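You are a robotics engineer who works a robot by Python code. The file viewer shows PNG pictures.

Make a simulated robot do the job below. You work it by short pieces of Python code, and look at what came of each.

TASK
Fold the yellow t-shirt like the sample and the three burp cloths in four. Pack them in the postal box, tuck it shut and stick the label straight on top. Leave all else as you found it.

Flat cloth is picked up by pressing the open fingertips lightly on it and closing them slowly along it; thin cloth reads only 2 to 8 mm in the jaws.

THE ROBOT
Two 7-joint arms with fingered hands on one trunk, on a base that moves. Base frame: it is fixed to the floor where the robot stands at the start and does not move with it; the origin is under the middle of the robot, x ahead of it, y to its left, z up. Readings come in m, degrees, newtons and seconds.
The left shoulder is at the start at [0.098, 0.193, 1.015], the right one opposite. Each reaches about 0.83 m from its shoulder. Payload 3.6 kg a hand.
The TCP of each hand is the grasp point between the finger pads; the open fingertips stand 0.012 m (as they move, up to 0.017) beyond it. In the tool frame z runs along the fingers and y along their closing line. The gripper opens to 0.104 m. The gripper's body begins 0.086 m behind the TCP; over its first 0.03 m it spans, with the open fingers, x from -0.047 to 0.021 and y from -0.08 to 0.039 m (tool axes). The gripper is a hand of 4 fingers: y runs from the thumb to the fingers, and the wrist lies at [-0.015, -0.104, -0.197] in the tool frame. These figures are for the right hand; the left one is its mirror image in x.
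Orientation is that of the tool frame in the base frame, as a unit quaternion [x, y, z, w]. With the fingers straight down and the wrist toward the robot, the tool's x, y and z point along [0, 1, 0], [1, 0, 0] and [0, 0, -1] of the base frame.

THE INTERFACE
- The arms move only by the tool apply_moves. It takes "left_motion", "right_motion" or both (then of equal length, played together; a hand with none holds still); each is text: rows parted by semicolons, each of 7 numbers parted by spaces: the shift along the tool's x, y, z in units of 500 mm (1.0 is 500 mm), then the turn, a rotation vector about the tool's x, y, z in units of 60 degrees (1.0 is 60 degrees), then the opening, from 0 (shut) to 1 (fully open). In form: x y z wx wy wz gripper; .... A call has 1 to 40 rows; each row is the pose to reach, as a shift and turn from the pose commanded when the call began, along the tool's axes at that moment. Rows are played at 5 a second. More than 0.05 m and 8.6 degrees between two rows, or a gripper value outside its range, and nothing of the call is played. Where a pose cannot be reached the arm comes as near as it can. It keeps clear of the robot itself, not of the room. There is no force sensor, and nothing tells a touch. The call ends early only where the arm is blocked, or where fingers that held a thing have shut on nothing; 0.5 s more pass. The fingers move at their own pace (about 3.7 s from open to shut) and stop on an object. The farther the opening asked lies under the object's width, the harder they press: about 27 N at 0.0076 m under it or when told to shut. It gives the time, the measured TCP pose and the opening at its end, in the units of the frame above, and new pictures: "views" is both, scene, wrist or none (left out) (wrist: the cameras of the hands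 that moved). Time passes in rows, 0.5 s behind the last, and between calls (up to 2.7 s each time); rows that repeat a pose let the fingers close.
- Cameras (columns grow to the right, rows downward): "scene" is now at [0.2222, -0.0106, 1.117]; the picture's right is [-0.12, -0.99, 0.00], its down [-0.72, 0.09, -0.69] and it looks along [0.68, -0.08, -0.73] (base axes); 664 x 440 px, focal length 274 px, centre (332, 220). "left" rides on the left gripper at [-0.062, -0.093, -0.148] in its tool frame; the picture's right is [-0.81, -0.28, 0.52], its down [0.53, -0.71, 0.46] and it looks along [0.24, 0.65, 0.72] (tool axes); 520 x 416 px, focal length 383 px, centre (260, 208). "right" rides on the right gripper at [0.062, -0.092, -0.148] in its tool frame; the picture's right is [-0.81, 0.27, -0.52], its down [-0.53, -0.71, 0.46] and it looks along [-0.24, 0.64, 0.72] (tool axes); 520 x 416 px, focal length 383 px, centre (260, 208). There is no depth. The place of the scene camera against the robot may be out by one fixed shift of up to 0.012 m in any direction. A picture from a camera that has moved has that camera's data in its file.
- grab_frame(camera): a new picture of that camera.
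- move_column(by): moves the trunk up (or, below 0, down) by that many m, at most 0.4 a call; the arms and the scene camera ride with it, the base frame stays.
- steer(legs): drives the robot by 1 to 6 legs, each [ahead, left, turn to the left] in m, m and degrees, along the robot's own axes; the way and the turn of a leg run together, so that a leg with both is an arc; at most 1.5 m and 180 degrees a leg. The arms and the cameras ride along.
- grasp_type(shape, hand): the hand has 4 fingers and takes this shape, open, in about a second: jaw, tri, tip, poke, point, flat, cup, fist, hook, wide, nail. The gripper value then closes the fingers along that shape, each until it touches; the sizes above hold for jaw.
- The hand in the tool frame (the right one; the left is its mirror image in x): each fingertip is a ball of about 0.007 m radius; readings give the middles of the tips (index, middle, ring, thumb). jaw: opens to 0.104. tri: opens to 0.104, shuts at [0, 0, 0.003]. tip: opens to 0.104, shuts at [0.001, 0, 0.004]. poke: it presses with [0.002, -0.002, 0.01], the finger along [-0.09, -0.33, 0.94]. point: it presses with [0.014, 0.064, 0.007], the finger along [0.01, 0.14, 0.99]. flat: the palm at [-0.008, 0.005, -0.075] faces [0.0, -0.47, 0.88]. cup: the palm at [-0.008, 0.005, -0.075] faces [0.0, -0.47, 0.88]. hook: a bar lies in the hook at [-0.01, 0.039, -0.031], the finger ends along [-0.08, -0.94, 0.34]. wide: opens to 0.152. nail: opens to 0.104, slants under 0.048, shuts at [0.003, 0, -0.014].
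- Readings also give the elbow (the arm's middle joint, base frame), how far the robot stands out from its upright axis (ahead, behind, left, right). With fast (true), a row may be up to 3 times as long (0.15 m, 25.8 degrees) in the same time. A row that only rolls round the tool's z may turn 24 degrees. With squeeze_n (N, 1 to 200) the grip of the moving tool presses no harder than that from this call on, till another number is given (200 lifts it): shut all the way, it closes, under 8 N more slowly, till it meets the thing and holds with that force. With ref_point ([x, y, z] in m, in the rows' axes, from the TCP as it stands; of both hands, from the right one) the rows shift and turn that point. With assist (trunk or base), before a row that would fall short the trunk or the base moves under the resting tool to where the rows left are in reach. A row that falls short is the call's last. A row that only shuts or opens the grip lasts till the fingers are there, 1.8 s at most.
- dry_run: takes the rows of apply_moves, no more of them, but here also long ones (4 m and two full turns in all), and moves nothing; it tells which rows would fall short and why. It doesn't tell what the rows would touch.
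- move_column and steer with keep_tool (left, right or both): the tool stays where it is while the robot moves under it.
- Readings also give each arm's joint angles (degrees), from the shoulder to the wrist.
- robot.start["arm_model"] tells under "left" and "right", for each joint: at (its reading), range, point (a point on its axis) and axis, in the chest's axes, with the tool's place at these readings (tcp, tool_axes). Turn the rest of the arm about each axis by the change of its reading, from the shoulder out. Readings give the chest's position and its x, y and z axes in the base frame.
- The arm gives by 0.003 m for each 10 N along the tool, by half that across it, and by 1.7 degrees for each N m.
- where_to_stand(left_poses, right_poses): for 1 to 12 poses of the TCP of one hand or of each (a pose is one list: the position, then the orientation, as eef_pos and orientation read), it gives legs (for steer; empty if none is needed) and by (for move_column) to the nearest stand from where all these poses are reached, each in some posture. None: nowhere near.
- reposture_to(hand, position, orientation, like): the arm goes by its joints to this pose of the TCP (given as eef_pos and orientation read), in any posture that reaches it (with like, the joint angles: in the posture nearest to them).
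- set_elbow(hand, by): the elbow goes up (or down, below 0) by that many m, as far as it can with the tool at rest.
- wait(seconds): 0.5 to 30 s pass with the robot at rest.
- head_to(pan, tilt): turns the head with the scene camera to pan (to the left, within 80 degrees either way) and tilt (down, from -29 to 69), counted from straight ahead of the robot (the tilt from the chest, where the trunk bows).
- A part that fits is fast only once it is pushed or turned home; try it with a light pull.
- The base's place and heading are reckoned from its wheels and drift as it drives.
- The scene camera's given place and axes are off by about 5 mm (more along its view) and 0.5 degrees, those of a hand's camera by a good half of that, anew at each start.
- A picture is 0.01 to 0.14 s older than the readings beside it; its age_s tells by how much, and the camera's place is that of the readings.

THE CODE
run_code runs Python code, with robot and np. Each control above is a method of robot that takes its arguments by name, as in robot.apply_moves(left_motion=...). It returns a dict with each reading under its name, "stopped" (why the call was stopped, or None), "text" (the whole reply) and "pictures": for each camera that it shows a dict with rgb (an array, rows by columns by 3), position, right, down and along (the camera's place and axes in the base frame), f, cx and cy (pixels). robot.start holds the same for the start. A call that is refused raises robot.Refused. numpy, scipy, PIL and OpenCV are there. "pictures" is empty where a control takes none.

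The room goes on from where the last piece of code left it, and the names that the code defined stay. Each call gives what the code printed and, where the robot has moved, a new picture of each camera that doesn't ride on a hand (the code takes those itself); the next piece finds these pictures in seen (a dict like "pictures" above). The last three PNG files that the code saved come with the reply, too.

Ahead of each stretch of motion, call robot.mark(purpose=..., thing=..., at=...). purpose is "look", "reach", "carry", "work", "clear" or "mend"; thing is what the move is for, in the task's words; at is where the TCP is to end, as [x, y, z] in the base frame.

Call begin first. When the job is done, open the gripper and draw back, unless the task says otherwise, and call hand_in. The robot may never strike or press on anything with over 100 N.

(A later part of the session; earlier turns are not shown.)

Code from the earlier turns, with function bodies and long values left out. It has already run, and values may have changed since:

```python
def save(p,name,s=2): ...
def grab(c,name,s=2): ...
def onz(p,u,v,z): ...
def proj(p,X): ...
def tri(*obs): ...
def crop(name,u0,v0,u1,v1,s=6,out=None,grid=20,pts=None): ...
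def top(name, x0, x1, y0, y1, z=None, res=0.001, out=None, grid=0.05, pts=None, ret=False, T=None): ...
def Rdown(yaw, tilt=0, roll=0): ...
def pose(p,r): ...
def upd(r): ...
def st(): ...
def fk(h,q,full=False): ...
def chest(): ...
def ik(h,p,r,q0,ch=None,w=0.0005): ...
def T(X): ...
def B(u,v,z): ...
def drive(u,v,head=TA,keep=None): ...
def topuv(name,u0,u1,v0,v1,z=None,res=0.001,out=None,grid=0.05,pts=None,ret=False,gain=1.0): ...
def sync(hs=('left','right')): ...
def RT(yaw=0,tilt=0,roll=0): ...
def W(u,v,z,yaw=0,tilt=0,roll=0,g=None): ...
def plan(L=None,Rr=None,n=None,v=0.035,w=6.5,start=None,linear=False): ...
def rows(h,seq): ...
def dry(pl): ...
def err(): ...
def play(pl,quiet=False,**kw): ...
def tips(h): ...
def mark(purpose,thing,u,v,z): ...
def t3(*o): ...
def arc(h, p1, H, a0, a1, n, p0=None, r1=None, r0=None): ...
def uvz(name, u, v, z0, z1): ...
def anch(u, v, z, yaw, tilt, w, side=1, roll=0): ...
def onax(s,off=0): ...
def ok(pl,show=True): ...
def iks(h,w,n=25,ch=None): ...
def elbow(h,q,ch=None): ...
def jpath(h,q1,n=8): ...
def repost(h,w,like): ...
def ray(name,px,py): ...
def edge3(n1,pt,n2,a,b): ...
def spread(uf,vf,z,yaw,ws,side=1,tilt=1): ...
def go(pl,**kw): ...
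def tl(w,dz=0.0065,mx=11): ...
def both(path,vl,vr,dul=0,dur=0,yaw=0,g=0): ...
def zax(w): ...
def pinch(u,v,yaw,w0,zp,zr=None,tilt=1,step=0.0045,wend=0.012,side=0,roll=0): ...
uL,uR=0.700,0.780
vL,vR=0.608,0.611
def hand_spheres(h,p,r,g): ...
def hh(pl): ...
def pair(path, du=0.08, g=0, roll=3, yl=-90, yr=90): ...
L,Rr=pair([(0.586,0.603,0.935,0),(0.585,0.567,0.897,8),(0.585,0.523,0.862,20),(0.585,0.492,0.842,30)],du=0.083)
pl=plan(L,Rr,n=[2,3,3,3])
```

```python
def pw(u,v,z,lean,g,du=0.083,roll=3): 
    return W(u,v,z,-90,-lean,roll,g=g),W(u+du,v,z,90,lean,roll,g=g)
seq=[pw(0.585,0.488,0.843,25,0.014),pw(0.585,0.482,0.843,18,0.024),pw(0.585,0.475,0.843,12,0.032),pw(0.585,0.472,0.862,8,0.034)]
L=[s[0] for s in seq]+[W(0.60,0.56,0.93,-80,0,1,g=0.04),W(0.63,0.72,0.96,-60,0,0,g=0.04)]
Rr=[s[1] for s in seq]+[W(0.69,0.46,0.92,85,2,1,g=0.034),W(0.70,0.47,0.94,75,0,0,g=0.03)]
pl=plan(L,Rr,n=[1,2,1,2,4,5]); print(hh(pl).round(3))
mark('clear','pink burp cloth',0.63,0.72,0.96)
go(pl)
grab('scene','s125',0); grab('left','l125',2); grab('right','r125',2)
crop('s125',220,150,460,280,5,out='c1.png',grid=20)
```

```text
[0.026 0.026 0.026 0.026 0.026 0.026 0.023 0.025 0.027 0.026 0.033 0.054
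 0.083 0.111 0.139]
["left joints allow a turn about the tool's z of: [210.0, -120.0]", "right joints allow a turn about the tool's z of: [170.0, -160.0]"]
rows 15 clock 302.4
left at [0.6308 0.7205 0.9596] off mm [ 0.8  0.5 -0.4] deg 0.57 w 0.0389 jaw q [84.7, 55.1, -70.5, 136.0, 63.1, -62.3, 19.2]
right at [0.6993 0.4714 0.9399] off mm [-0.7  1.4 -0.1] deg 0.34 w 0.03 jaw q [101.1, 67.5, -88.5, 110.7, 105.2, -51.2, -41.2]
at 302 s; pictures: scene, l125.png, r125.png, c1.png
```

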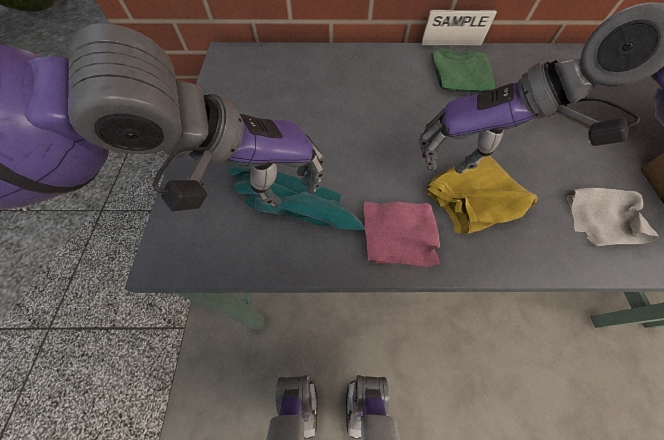

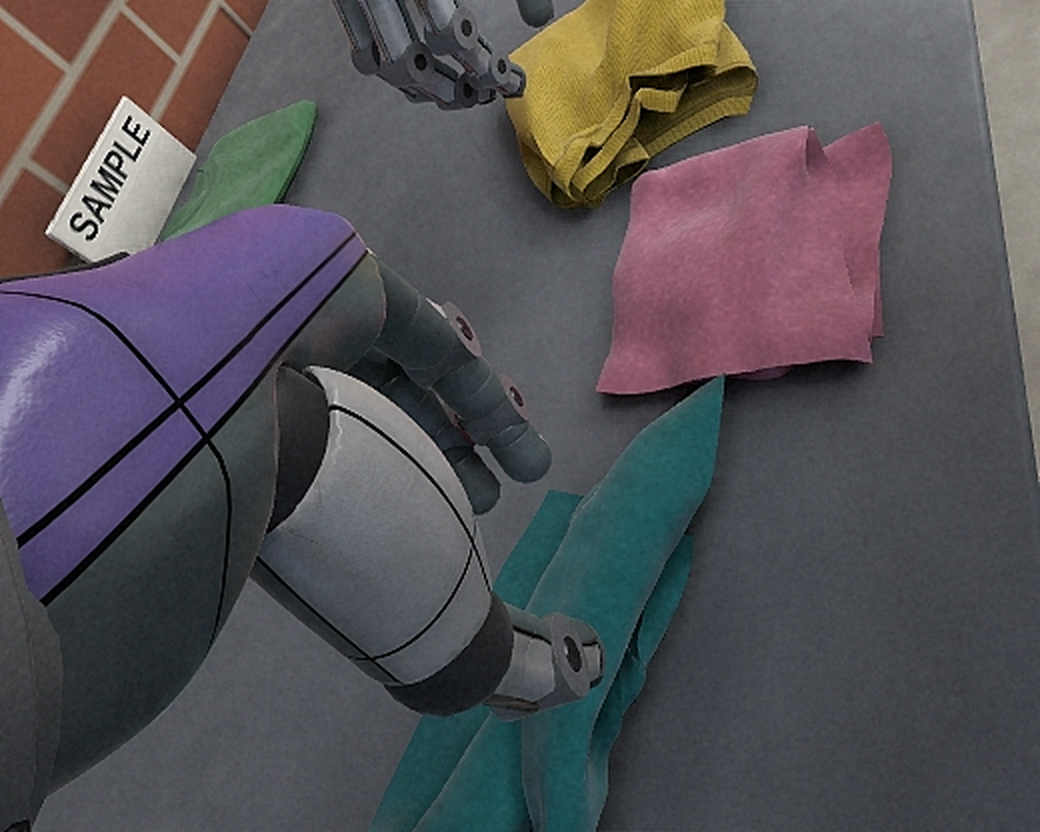

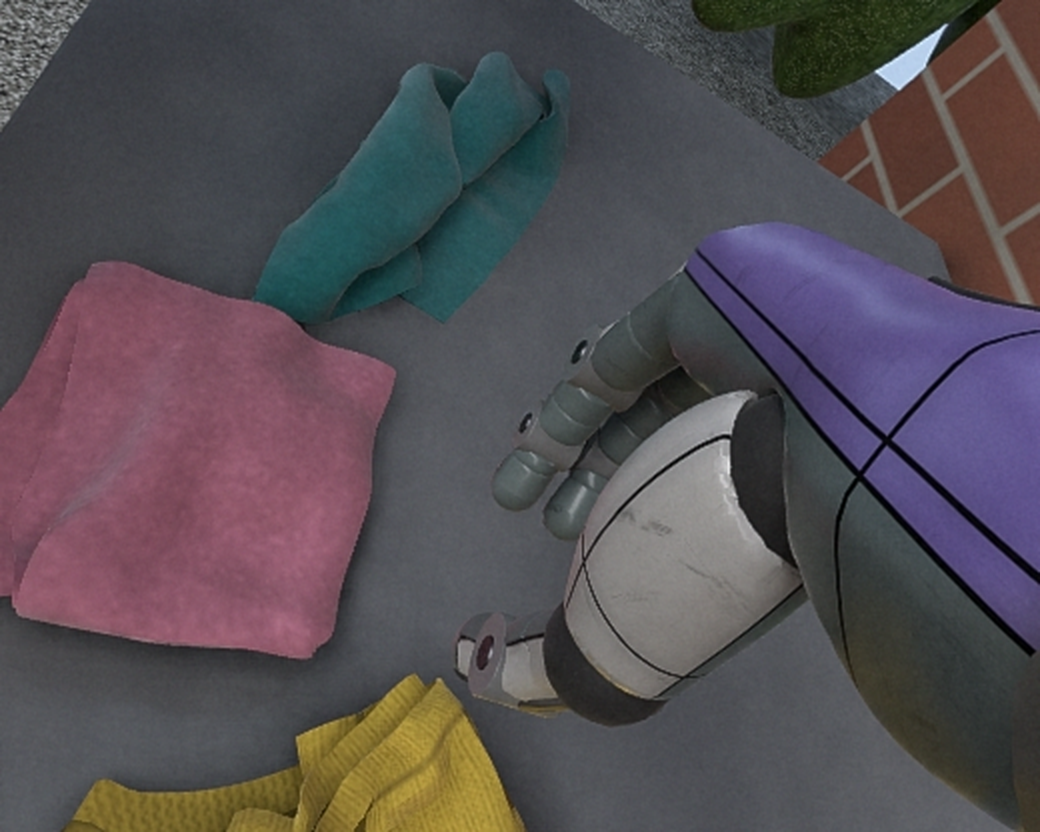

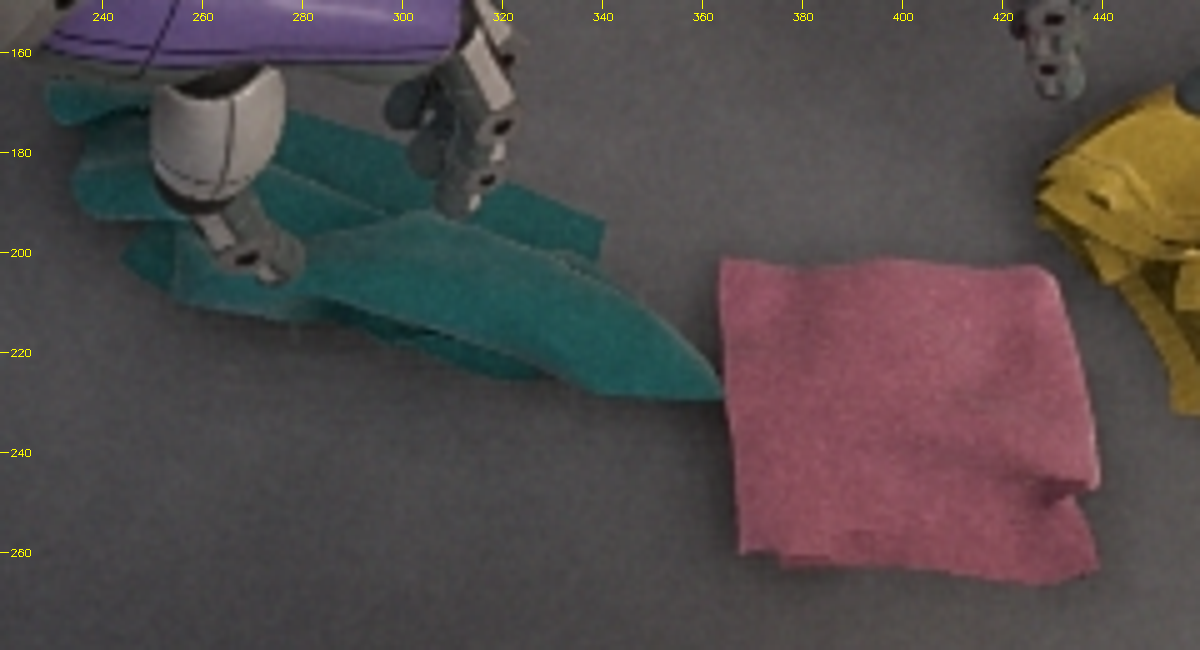

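```python
topuv('s125',0.53,0.83,0.44,0.92,z=0.826,res=0.00045,out='c1.png',grid=0.02,gain=1.3)
crop('r125',110,15,300,180,6,out='c2.png',grid=20)
crop('l125',230,150,420,340,6,out='c3.png',grid=20)
print('B',t3(('s125',340.5,194),('l125',274,245),('r125',221.5,161)))
print('A',t3(('s125',364,229),('l125',362,188)))
```

```text
B (array([0.718 , 0.6398, 0.8254]), [0.0029, 0.0019, 0.0011])
A (array([0.6293, 0.6003, 0.8438]), [0.0022, 0.0022])
at 302 s; pictures: c1.png, c2.png, c3.png
```

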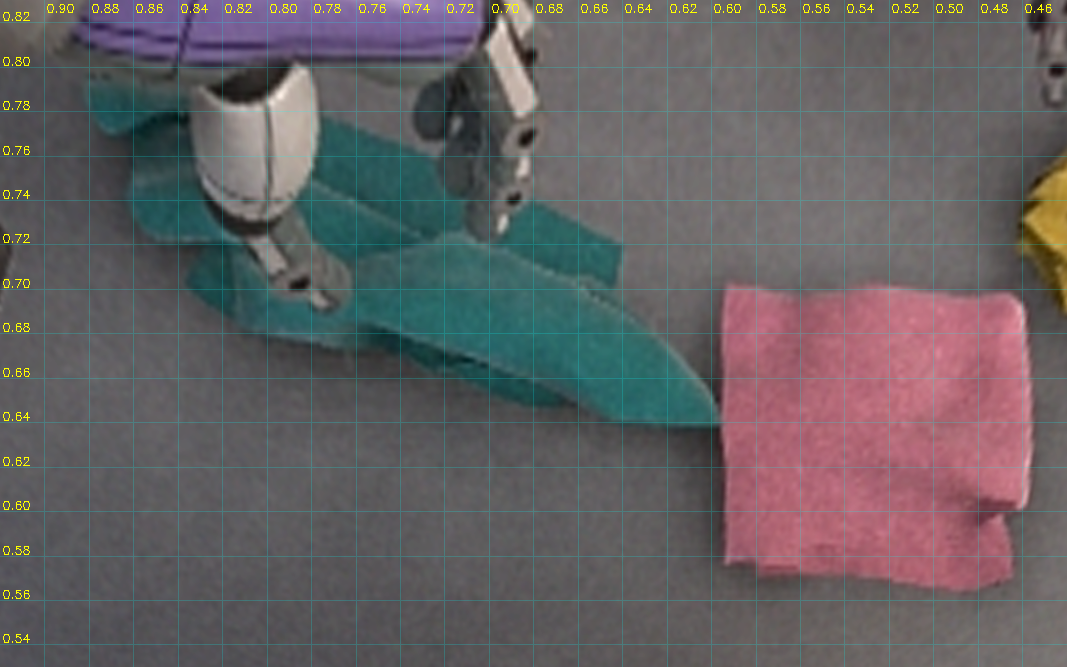

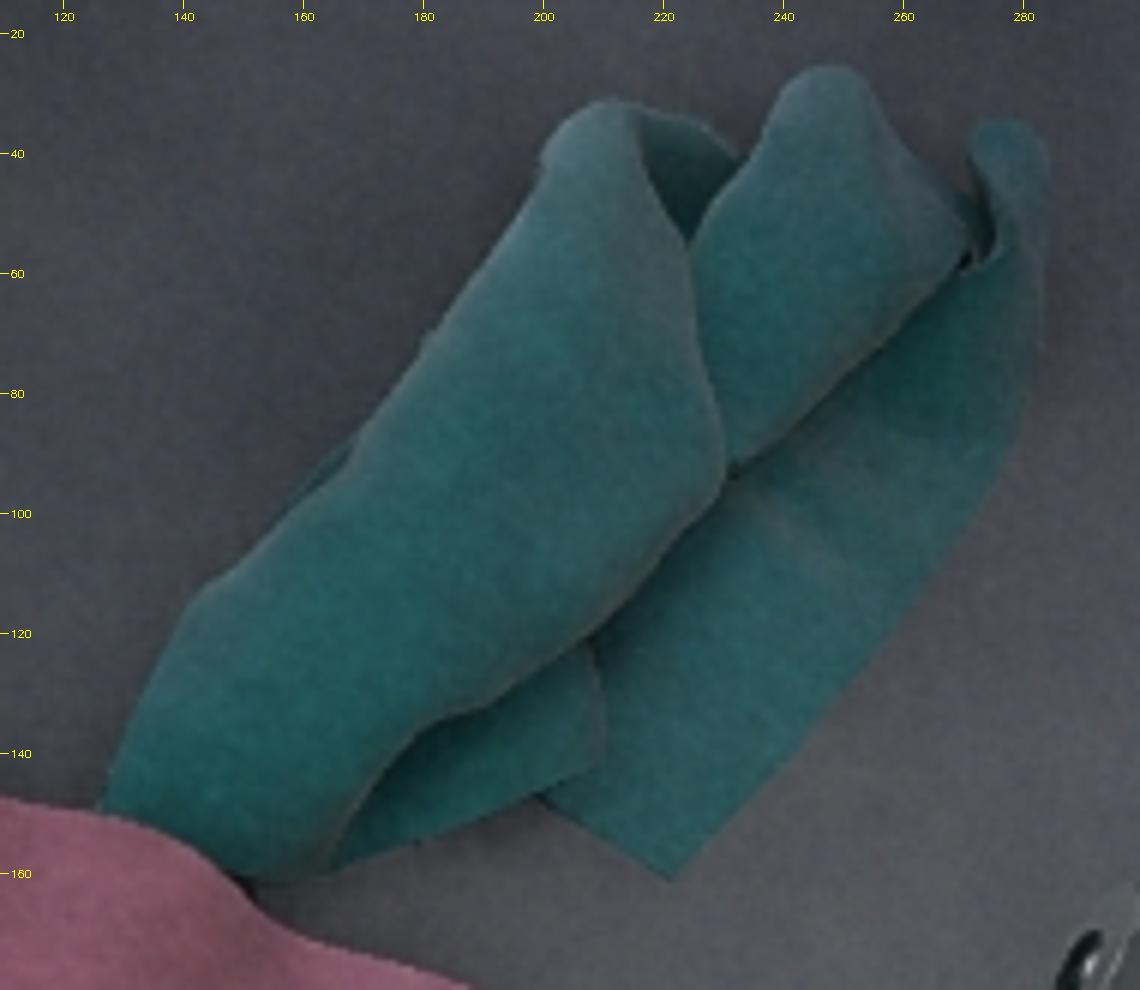

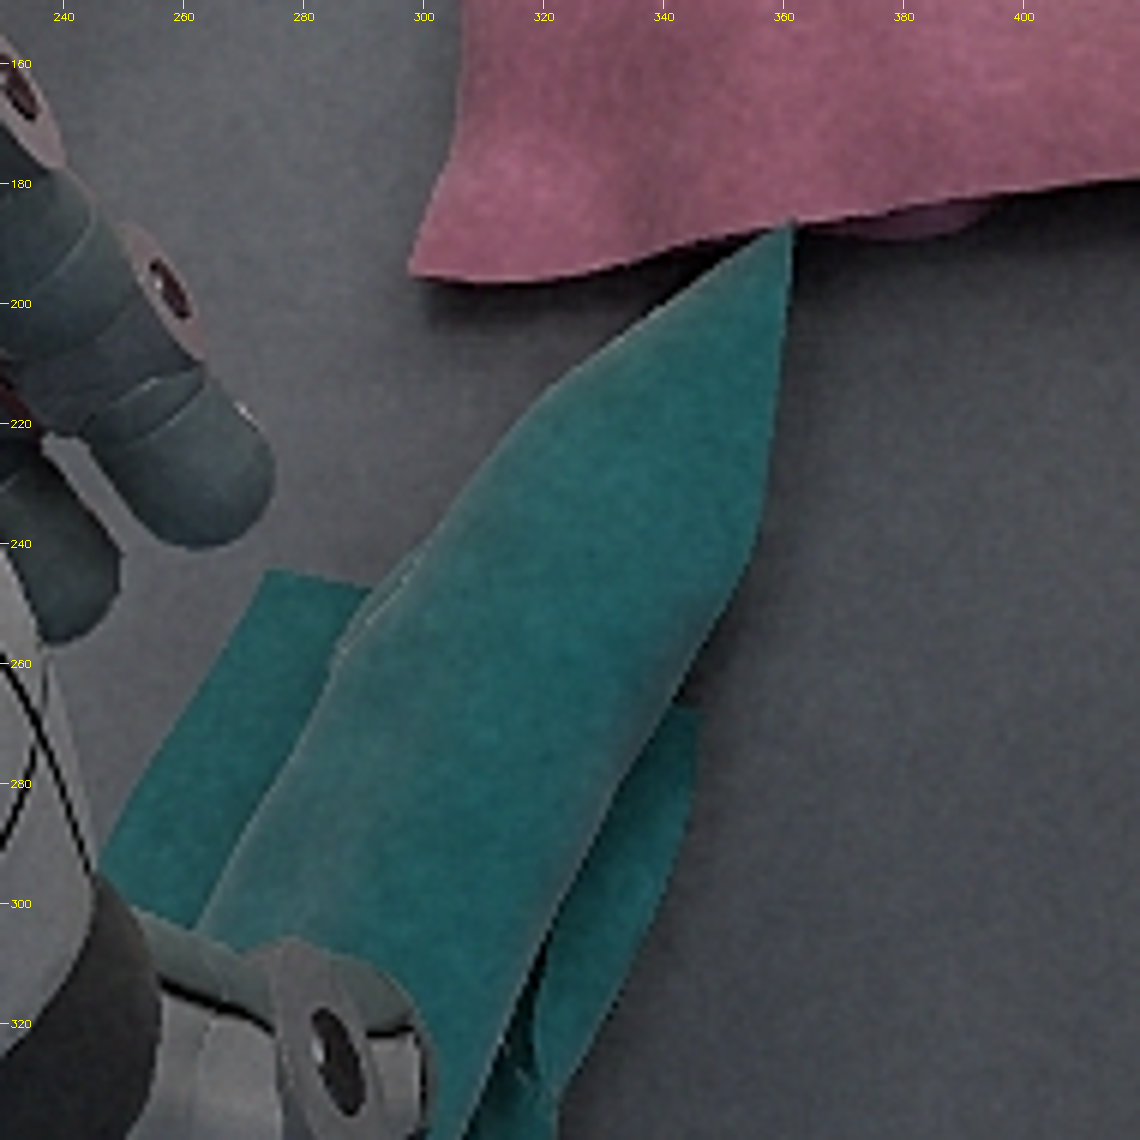

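```python
PA=(0.648,0.632); ya=-25
L=[W(0.645,0.675,0.915,-38,0,g=0.05),W(*PA,0.865,ya,0,g=0.05),W(*PA,0.834,ya,0,g=0.05)]
pc=[W(*PA,0.834,ya,0,g=w) for w in (0.044,0.038,0.032,0.026,0.02,0.014,0.007,0,0)]
L+=pc+[W(0.652,0.65,0.846,ya,0,g=0),W(0.66,0.69,0.865,ya,0,g=0)]
pin=W(0.632,0.541,0.8322,80,0,g=0.022)
Rr=[W(0.66,0.505,0.90,78,0,g=0.025),W(0.632,0.541,0.86,80,0,g=0.022),pin]+[pin]*11
pl=plan(L,Rr,n=[3,3,3]+[1]*9+[2,3]); print(hh(pl).round(3))
```

```text
[0.107 0.082 0.064 0.039 0.016 0.011 0.012 0.012 0.012 0.011 0.01  0.009
 0.009 0.009 0.009 0.009 0.01  0.01  0.017 0.03  0.043 0.058 0.075]
at 302 s; pictures: none, as the robot has not moved
```

```python
pin=W(0.630,0.532,0.8322,80,0,g=0.022)
Rr=[W(0.66,0.50,0.90,78,0,g=0.025),W(0.630,0.530,0.86,80,0,g=0.022),pin]+[pin]*11
pl=plan(L,Rr,n=[3,3,3]+[1]*9+[2,3]); print(hh(pl).min())
mark('mend','teal burp cloth',0.66,0.69,0.865)
go(pl,squeeze_n=13)
grab('scene','s126',2); grab('left','l126',2); grab('right','r126',2)
```

```text
0.017479356624085306
["left joints allow a turn about the tool's z of: [230.0, -50.0]", "right joints allow a turn about the tool's z of: [120.0, -190.0]"]
rows 23 clock 308.2
left at [0.6606 0.6887 0.864 ] off mm [ 0.6 -1.3 -1. ] deg 0.32 w 0.0083 jaw q [71.2, 39.8, -77.0, 128.5, 23.3, -77.0, 59.3]
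right at [0.6296 0.5348 0.8336] off mm [-0.4  2.8  1.4] deg 0.74 w 0.0175 jaw q [88.7, 61.8, -96.6, 117.9, 84.1, -36.2, -30.9]
at 308 s; pictures: scene, s126.png, l126.png, r126.png
```

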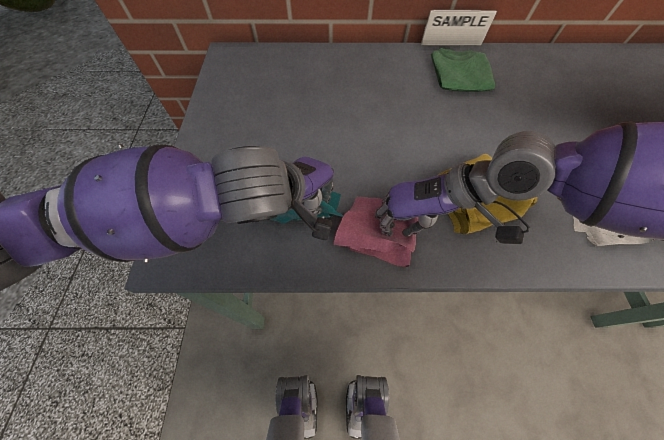

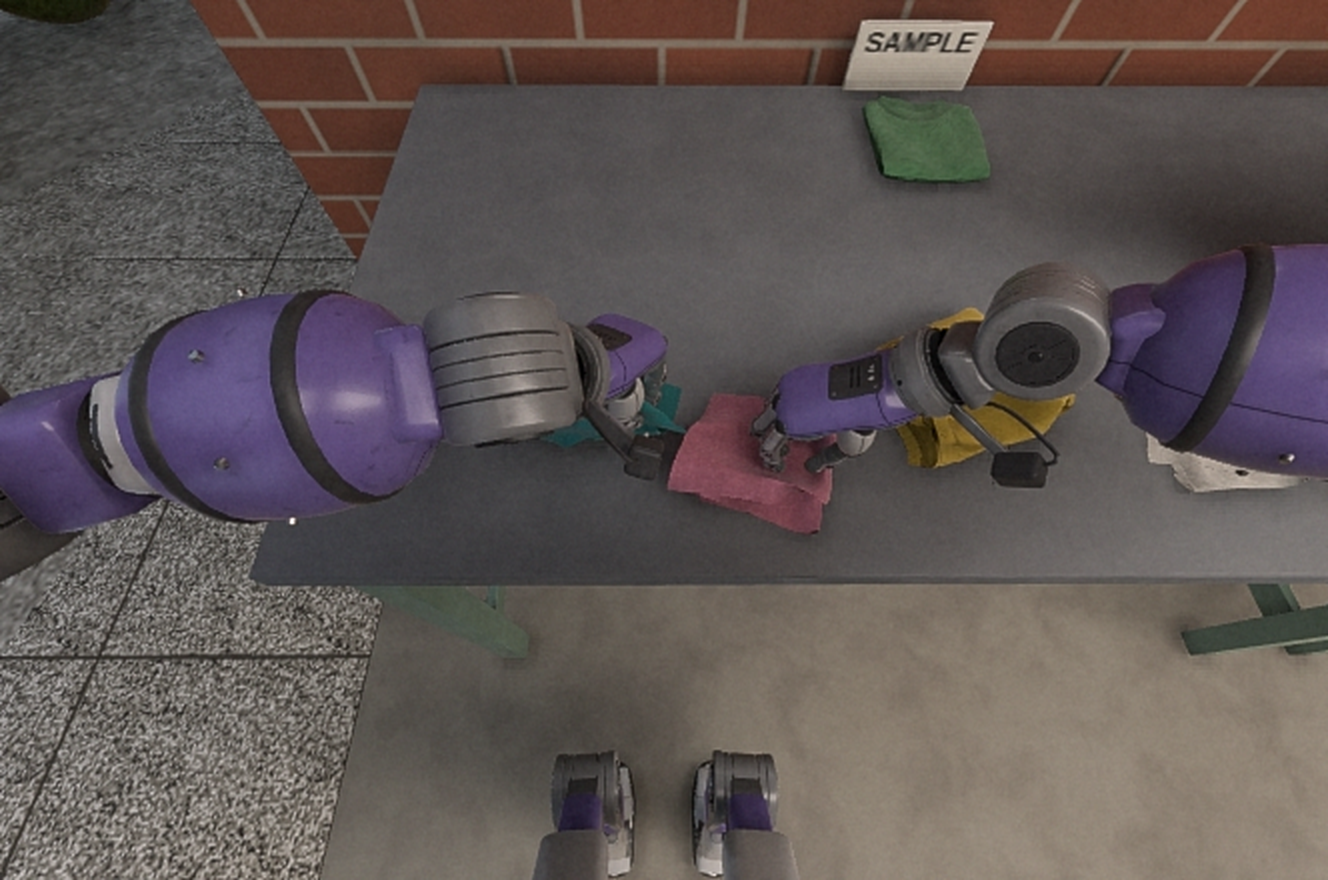

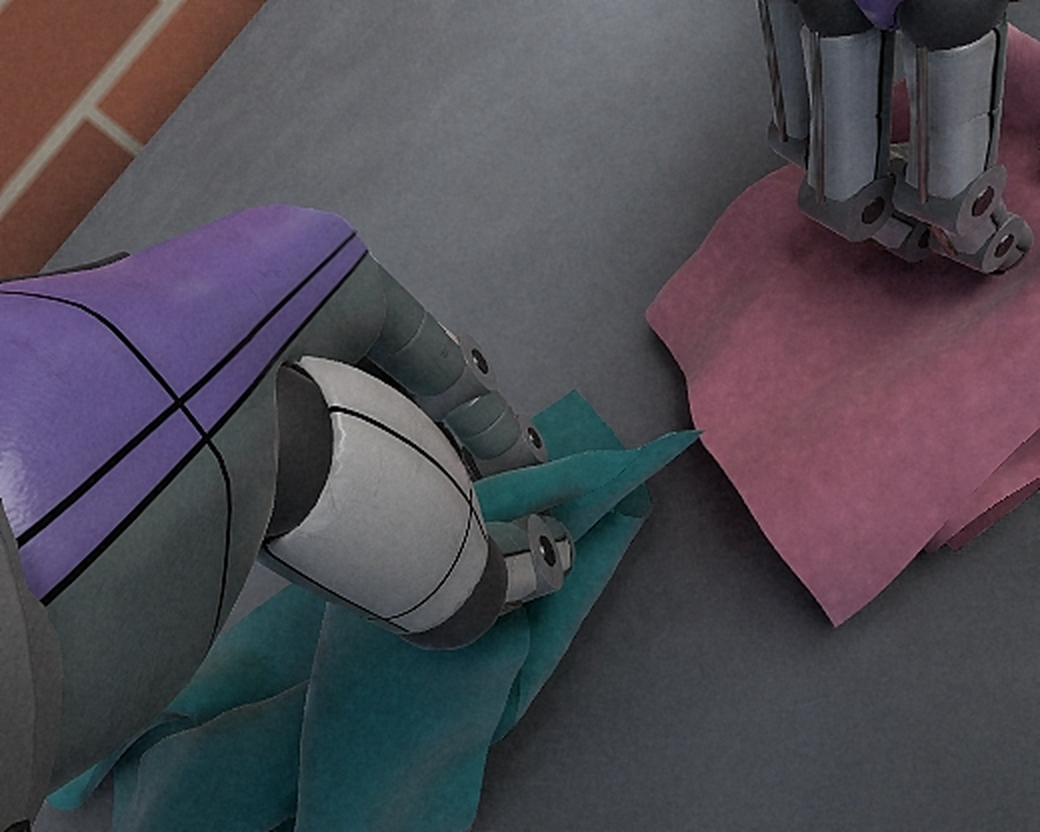

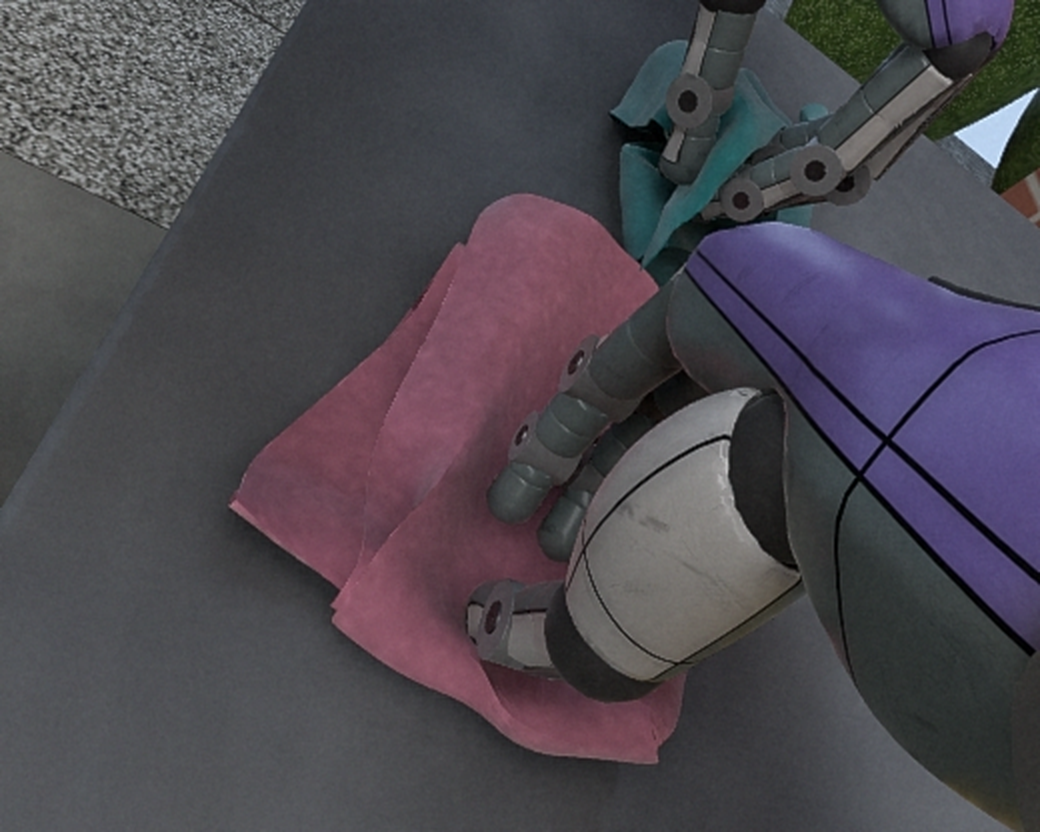

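```python
crop('l126',300,180,400,260,12,out='c1.png',grid=10)
crop('r126',290,90,370,160,12,out='c2.png',grid=10)
print(t3(('l126',351,215.5),('r126',320.5,133)))
print(tips('left'));print(tips('right'))
```

```text
(array([0.6496, 0.6372, 0.8524]), [0.0004, 0.0004])
[[0.6688 0.6791 0.8603]
 [0.6734 0.6952 0.8627]
 [0.6793 0.7111 0.8644]
 [0.6576 0.6866 0.8643]]
[[0.6269 0.5539 0.8303]
 [0.6428 0.5482 0.8295]
 [0.659  0.5401 0.8342]
 [0.6261 0.5204 0.8311]]
at 308 s; pictures: c1.png, c2.png
```

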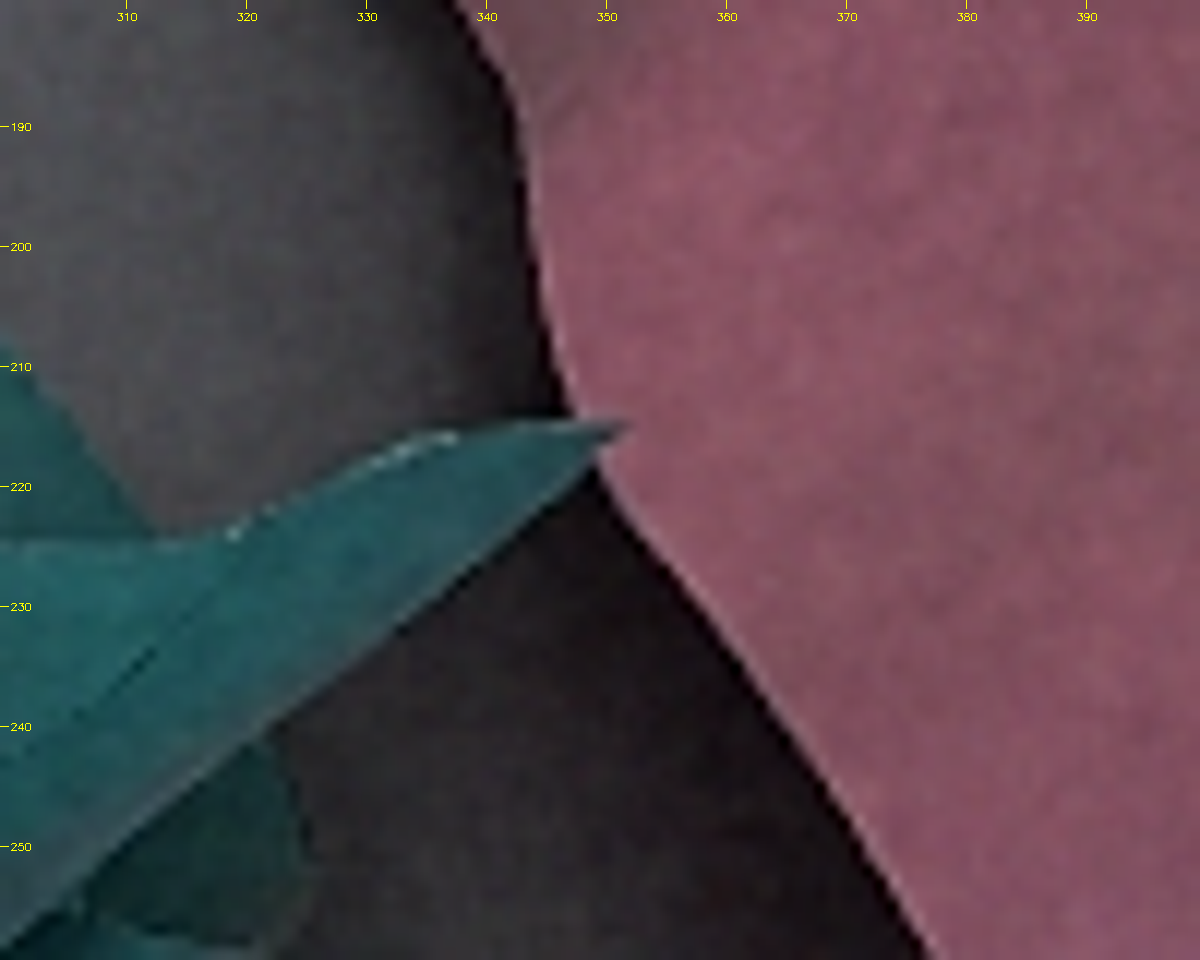

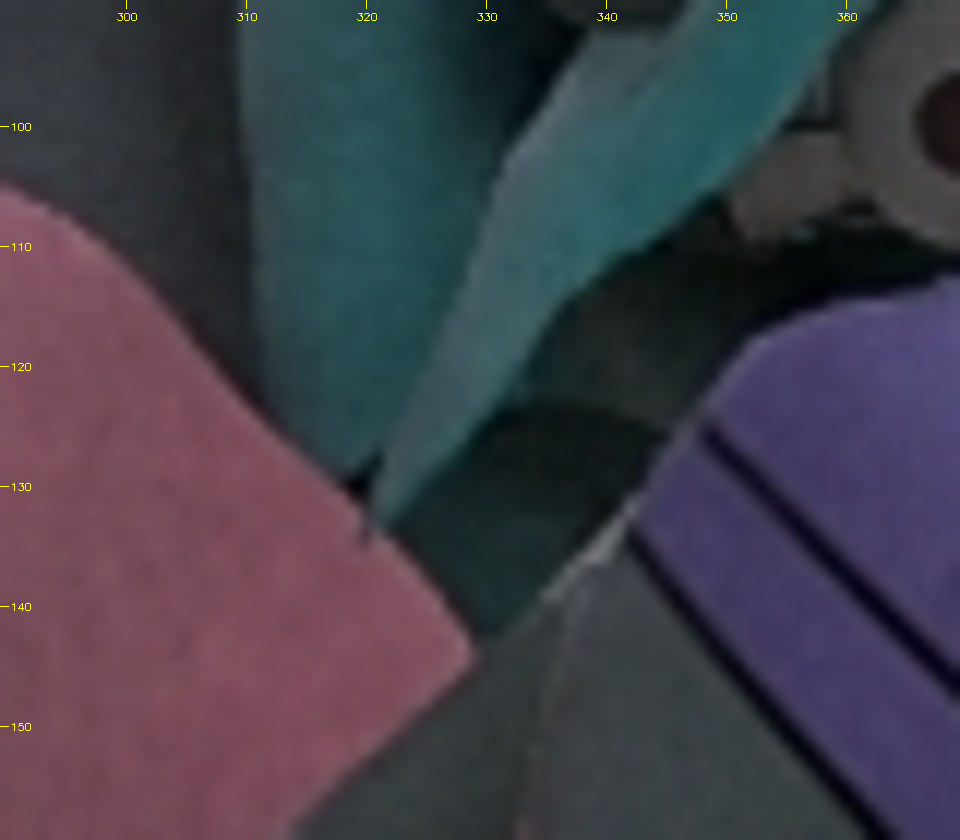

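```python
pin=W(0.630,0.532,0.8278,80,0,g=0.022)
L=[W(0.66,0.689,0.862,ya,0,g=0),W(0.66,0.689,0.858,ya,0,g=0),W(0.665,0.718,0.858,ya,0,g=0)]
Rr=[pin,pin,pin]
pl=plan(L,Rr,n=[1,1,2])
mark('mend','teal burp cloth',0.665,0.718,0.858)
go(pl)
grab('scene','s127',0); grab('left','l127',2); grab('right','r127',2)
```

```text
["left joints allow a turn about the tool's z of: [230.0, -50.0]", "right joints allow a turn about the tool's z of: [120.0, -190.0]"]
rows 4 clock 309.6
left at [0.664  0.7145 0.8574] off mm [-1.  -3.5 -0.6] deg 0.56 w 0.0081 jaw q [70.9, 45.0, -77.2, 128.6, 24.3, -71.9, 58.0]
right at [0.6311 0.5375 0.8334] off mm [1.1 5.5 5.6] deg 1.23 w 0.0181 jaw q [88.4, 61.4, -96.5, 117.4, 84.2, -35.7, -31.1]
at 310 s; pictures: scene, l127.png, r127.png
```

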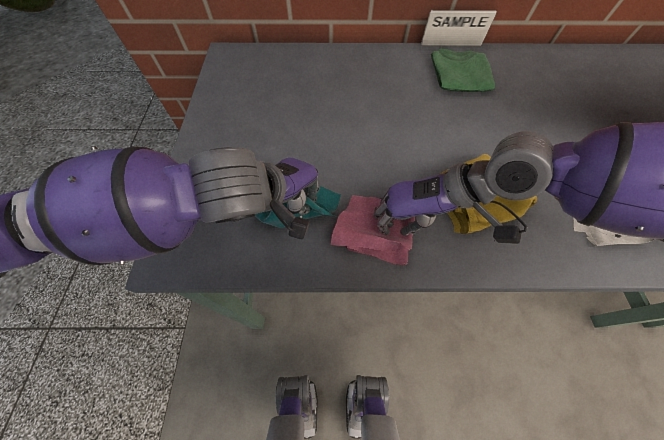

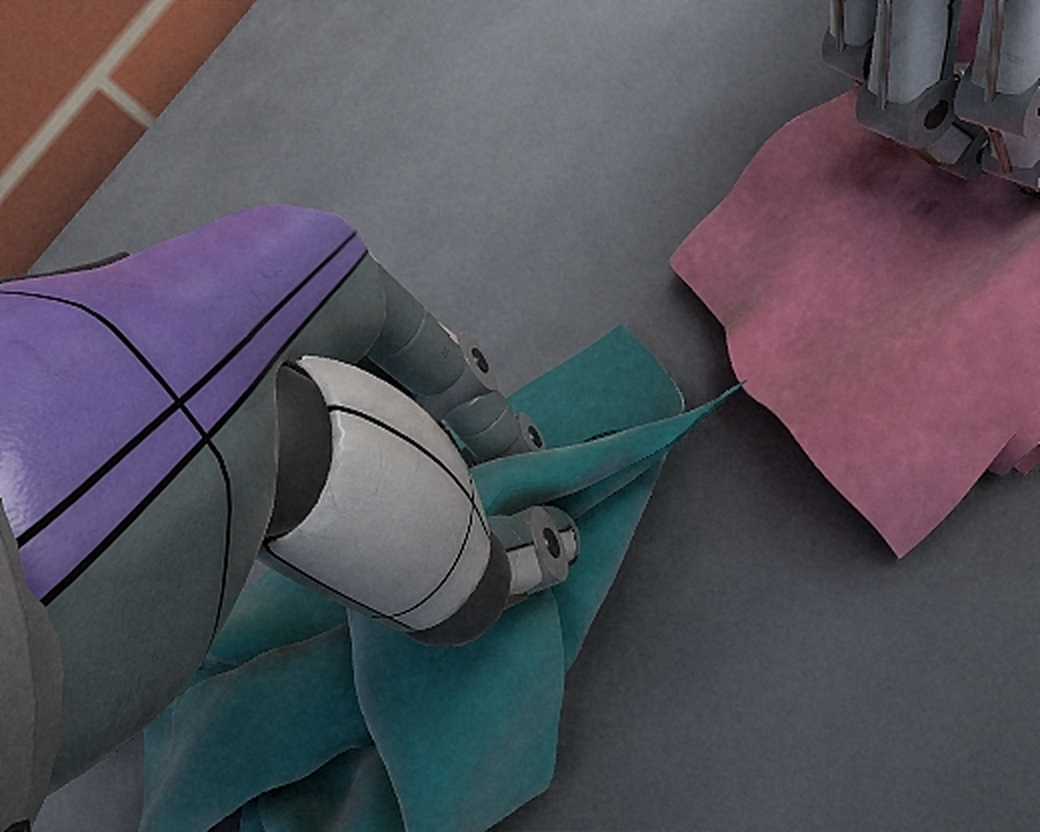

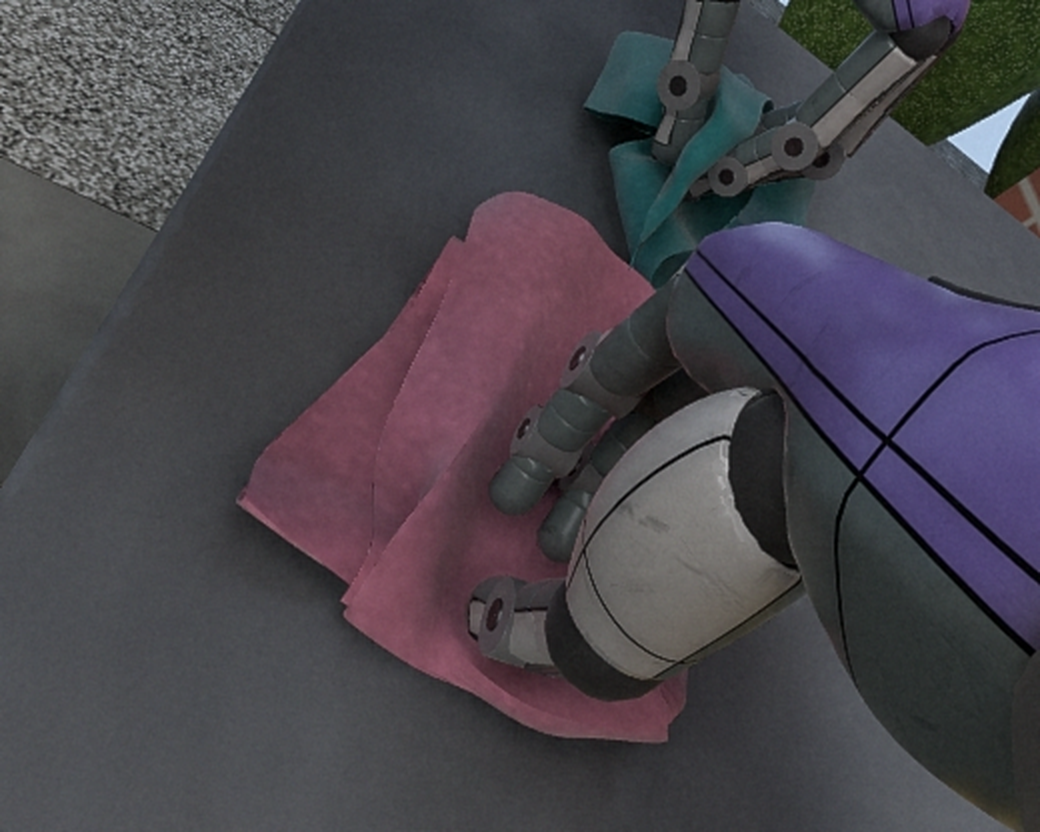

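```python
crop('l127',320,150,420,230,10,out='c1.png',grid=10)
crop('r127',280,90,360,160,10,out='c2.png',grid=10)
print(t3(('l127',372,191),('r127',316,133)))
print(tips('left'));print(tips('right'))
print(zax(W(0.7,0.6,0.83,-25,0,20)))
```

```text
(array([0.6525, 0.647 , 0.846 ]), [0.0002, 0.0002])
[[0.6719 0.7028 0.8533]
 [0.6755 0.7206 0.8552]
 [0.6813 0.7366 0.8575]
 [0.6607 0.7101 0.8584]]
[[0.6286 0.5574 0.8285]
 [0.6444 0.55   0.8309]
 [0.6605 0.5427 0.8342]
 [0.6287 0.5247 0.831 ]]
[ 0.1445  0.31   -0.9397]
at 310 s; pictures: c1.png, c2.png
```

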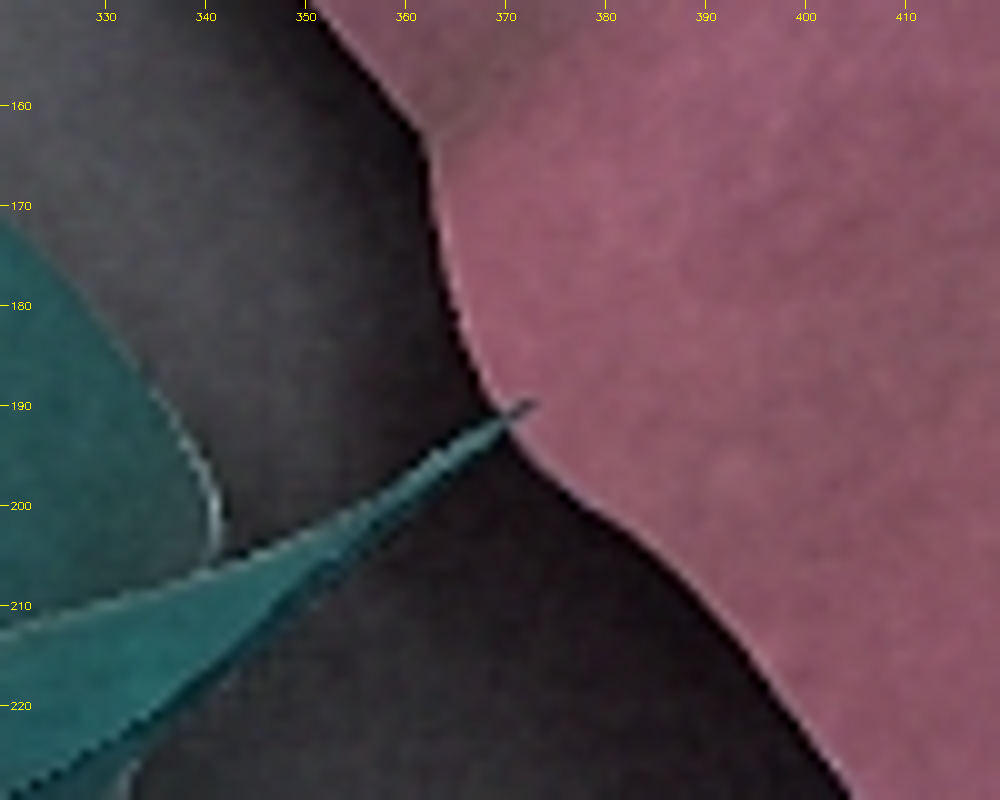

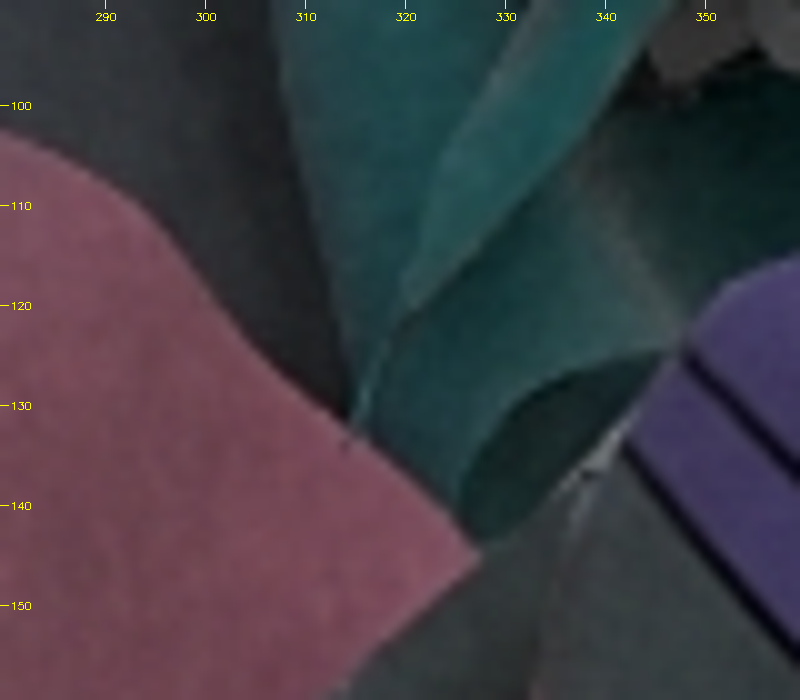

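```python
topuv('l127',0.58,0.74,0.56,0.74,z=0.826,res=0.0002,out='c1.png',grid=0.02,gain=1.4)
topuv('s127',0.54,0.76,0.46,0.76,z=0.828,res=0.0003,out='c2.png',grid=0.02,gain=1.4)
```

```text
at 310 s; pictures: c1.png, c2.png
```

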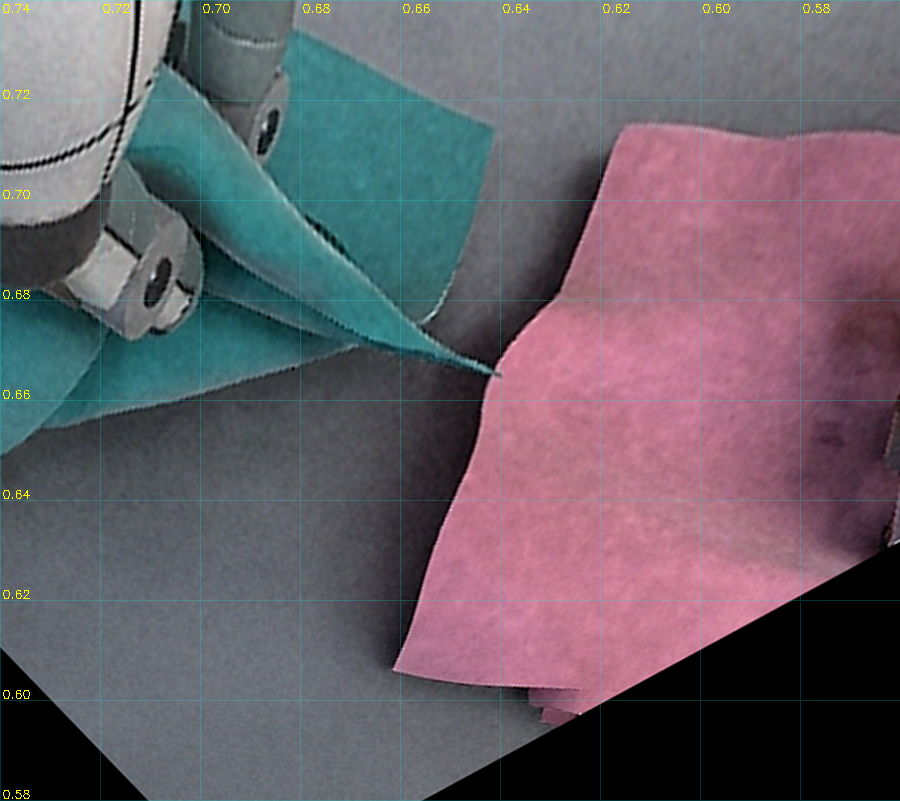

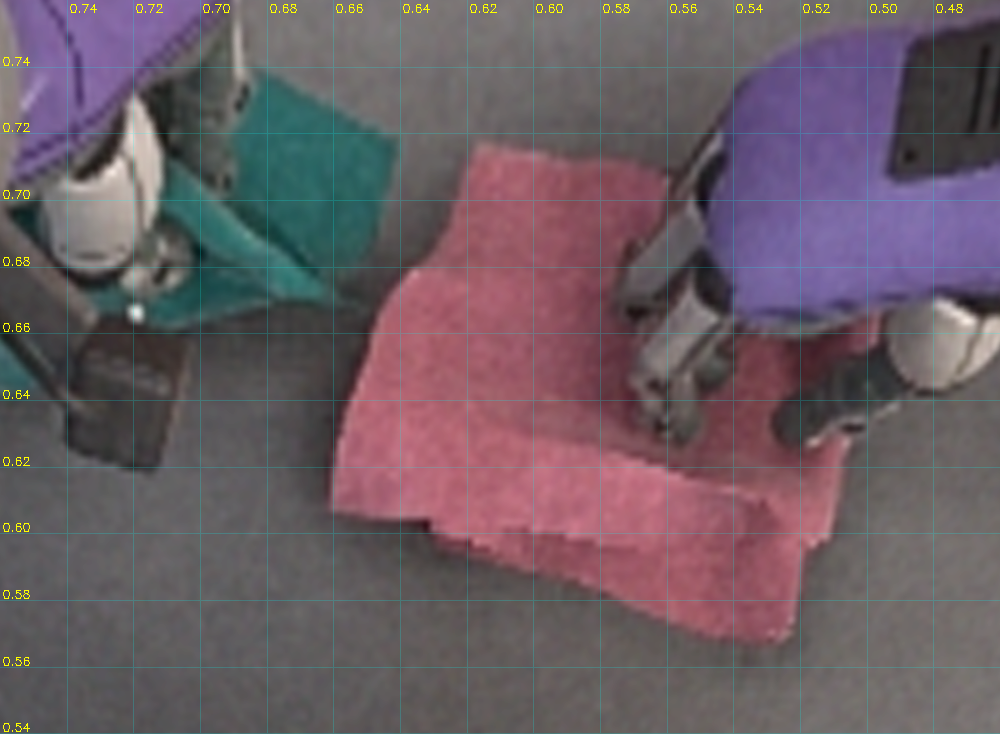

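```python
L=[W(0.661,0.706,0.85,ya,0,-4,g=0),W(0.650,0.704,0.840,ya,0,-10,g=0)]
Rr=[W(0.630,0.535,0.842,80,0,g=0.025),anch(0.640,0.615,0.856,80,0,0.04,1)]
pl=plan(L,Rr,n=[2,3]); print(hh(pl).round(3))
mark('mend','teal burp cloth',0.635,0.588,0.856)
go(pl)
grab('scene','s128',0); grab('left','l128',2); grab('right','r128',2)
print(tips('left'));print(tips('right'))
```

```text
[0.1   0.093 0.081 0.06  0.035]
["left joints allow a turn about the tool's z of: [220.0, -110.0]", "right joints allow a turn about the tool's z of: [100.0, -190.0]"]
rows 5 clock 311.0
left at [0.6511 0.7042 0.8393] off mm [ 1.1  0.2 -0.7] deg 0.32 w 0.0083 jaw q [66.2, 48.0, -75.4, 126.9, 26.8, -60.3, 59.6]
right at [0.6351 0.5893 0.8555] off mm [-0.1  1.4 -0.5] deg 0.2 w 0.0381 jaw q [92.5, 53.5, -96.4, 119.7, 75.9, -40.2, -15.3]
[[0.658  0.693  0.836 ]
 [0.6623 0.7098 0.8353]
 [0.668  0.726  0.8347]
 [0.6503 0.704  0.8407]]
[[0.634  0.6173 0.8518]
 [0.6507 0.614  0.8512]
 [0.6669 0.6106 0.856 ]
 [0.6302 0.5625 0.8532]]
at 311 s; pictures: scene, l128.png, r128.png
```

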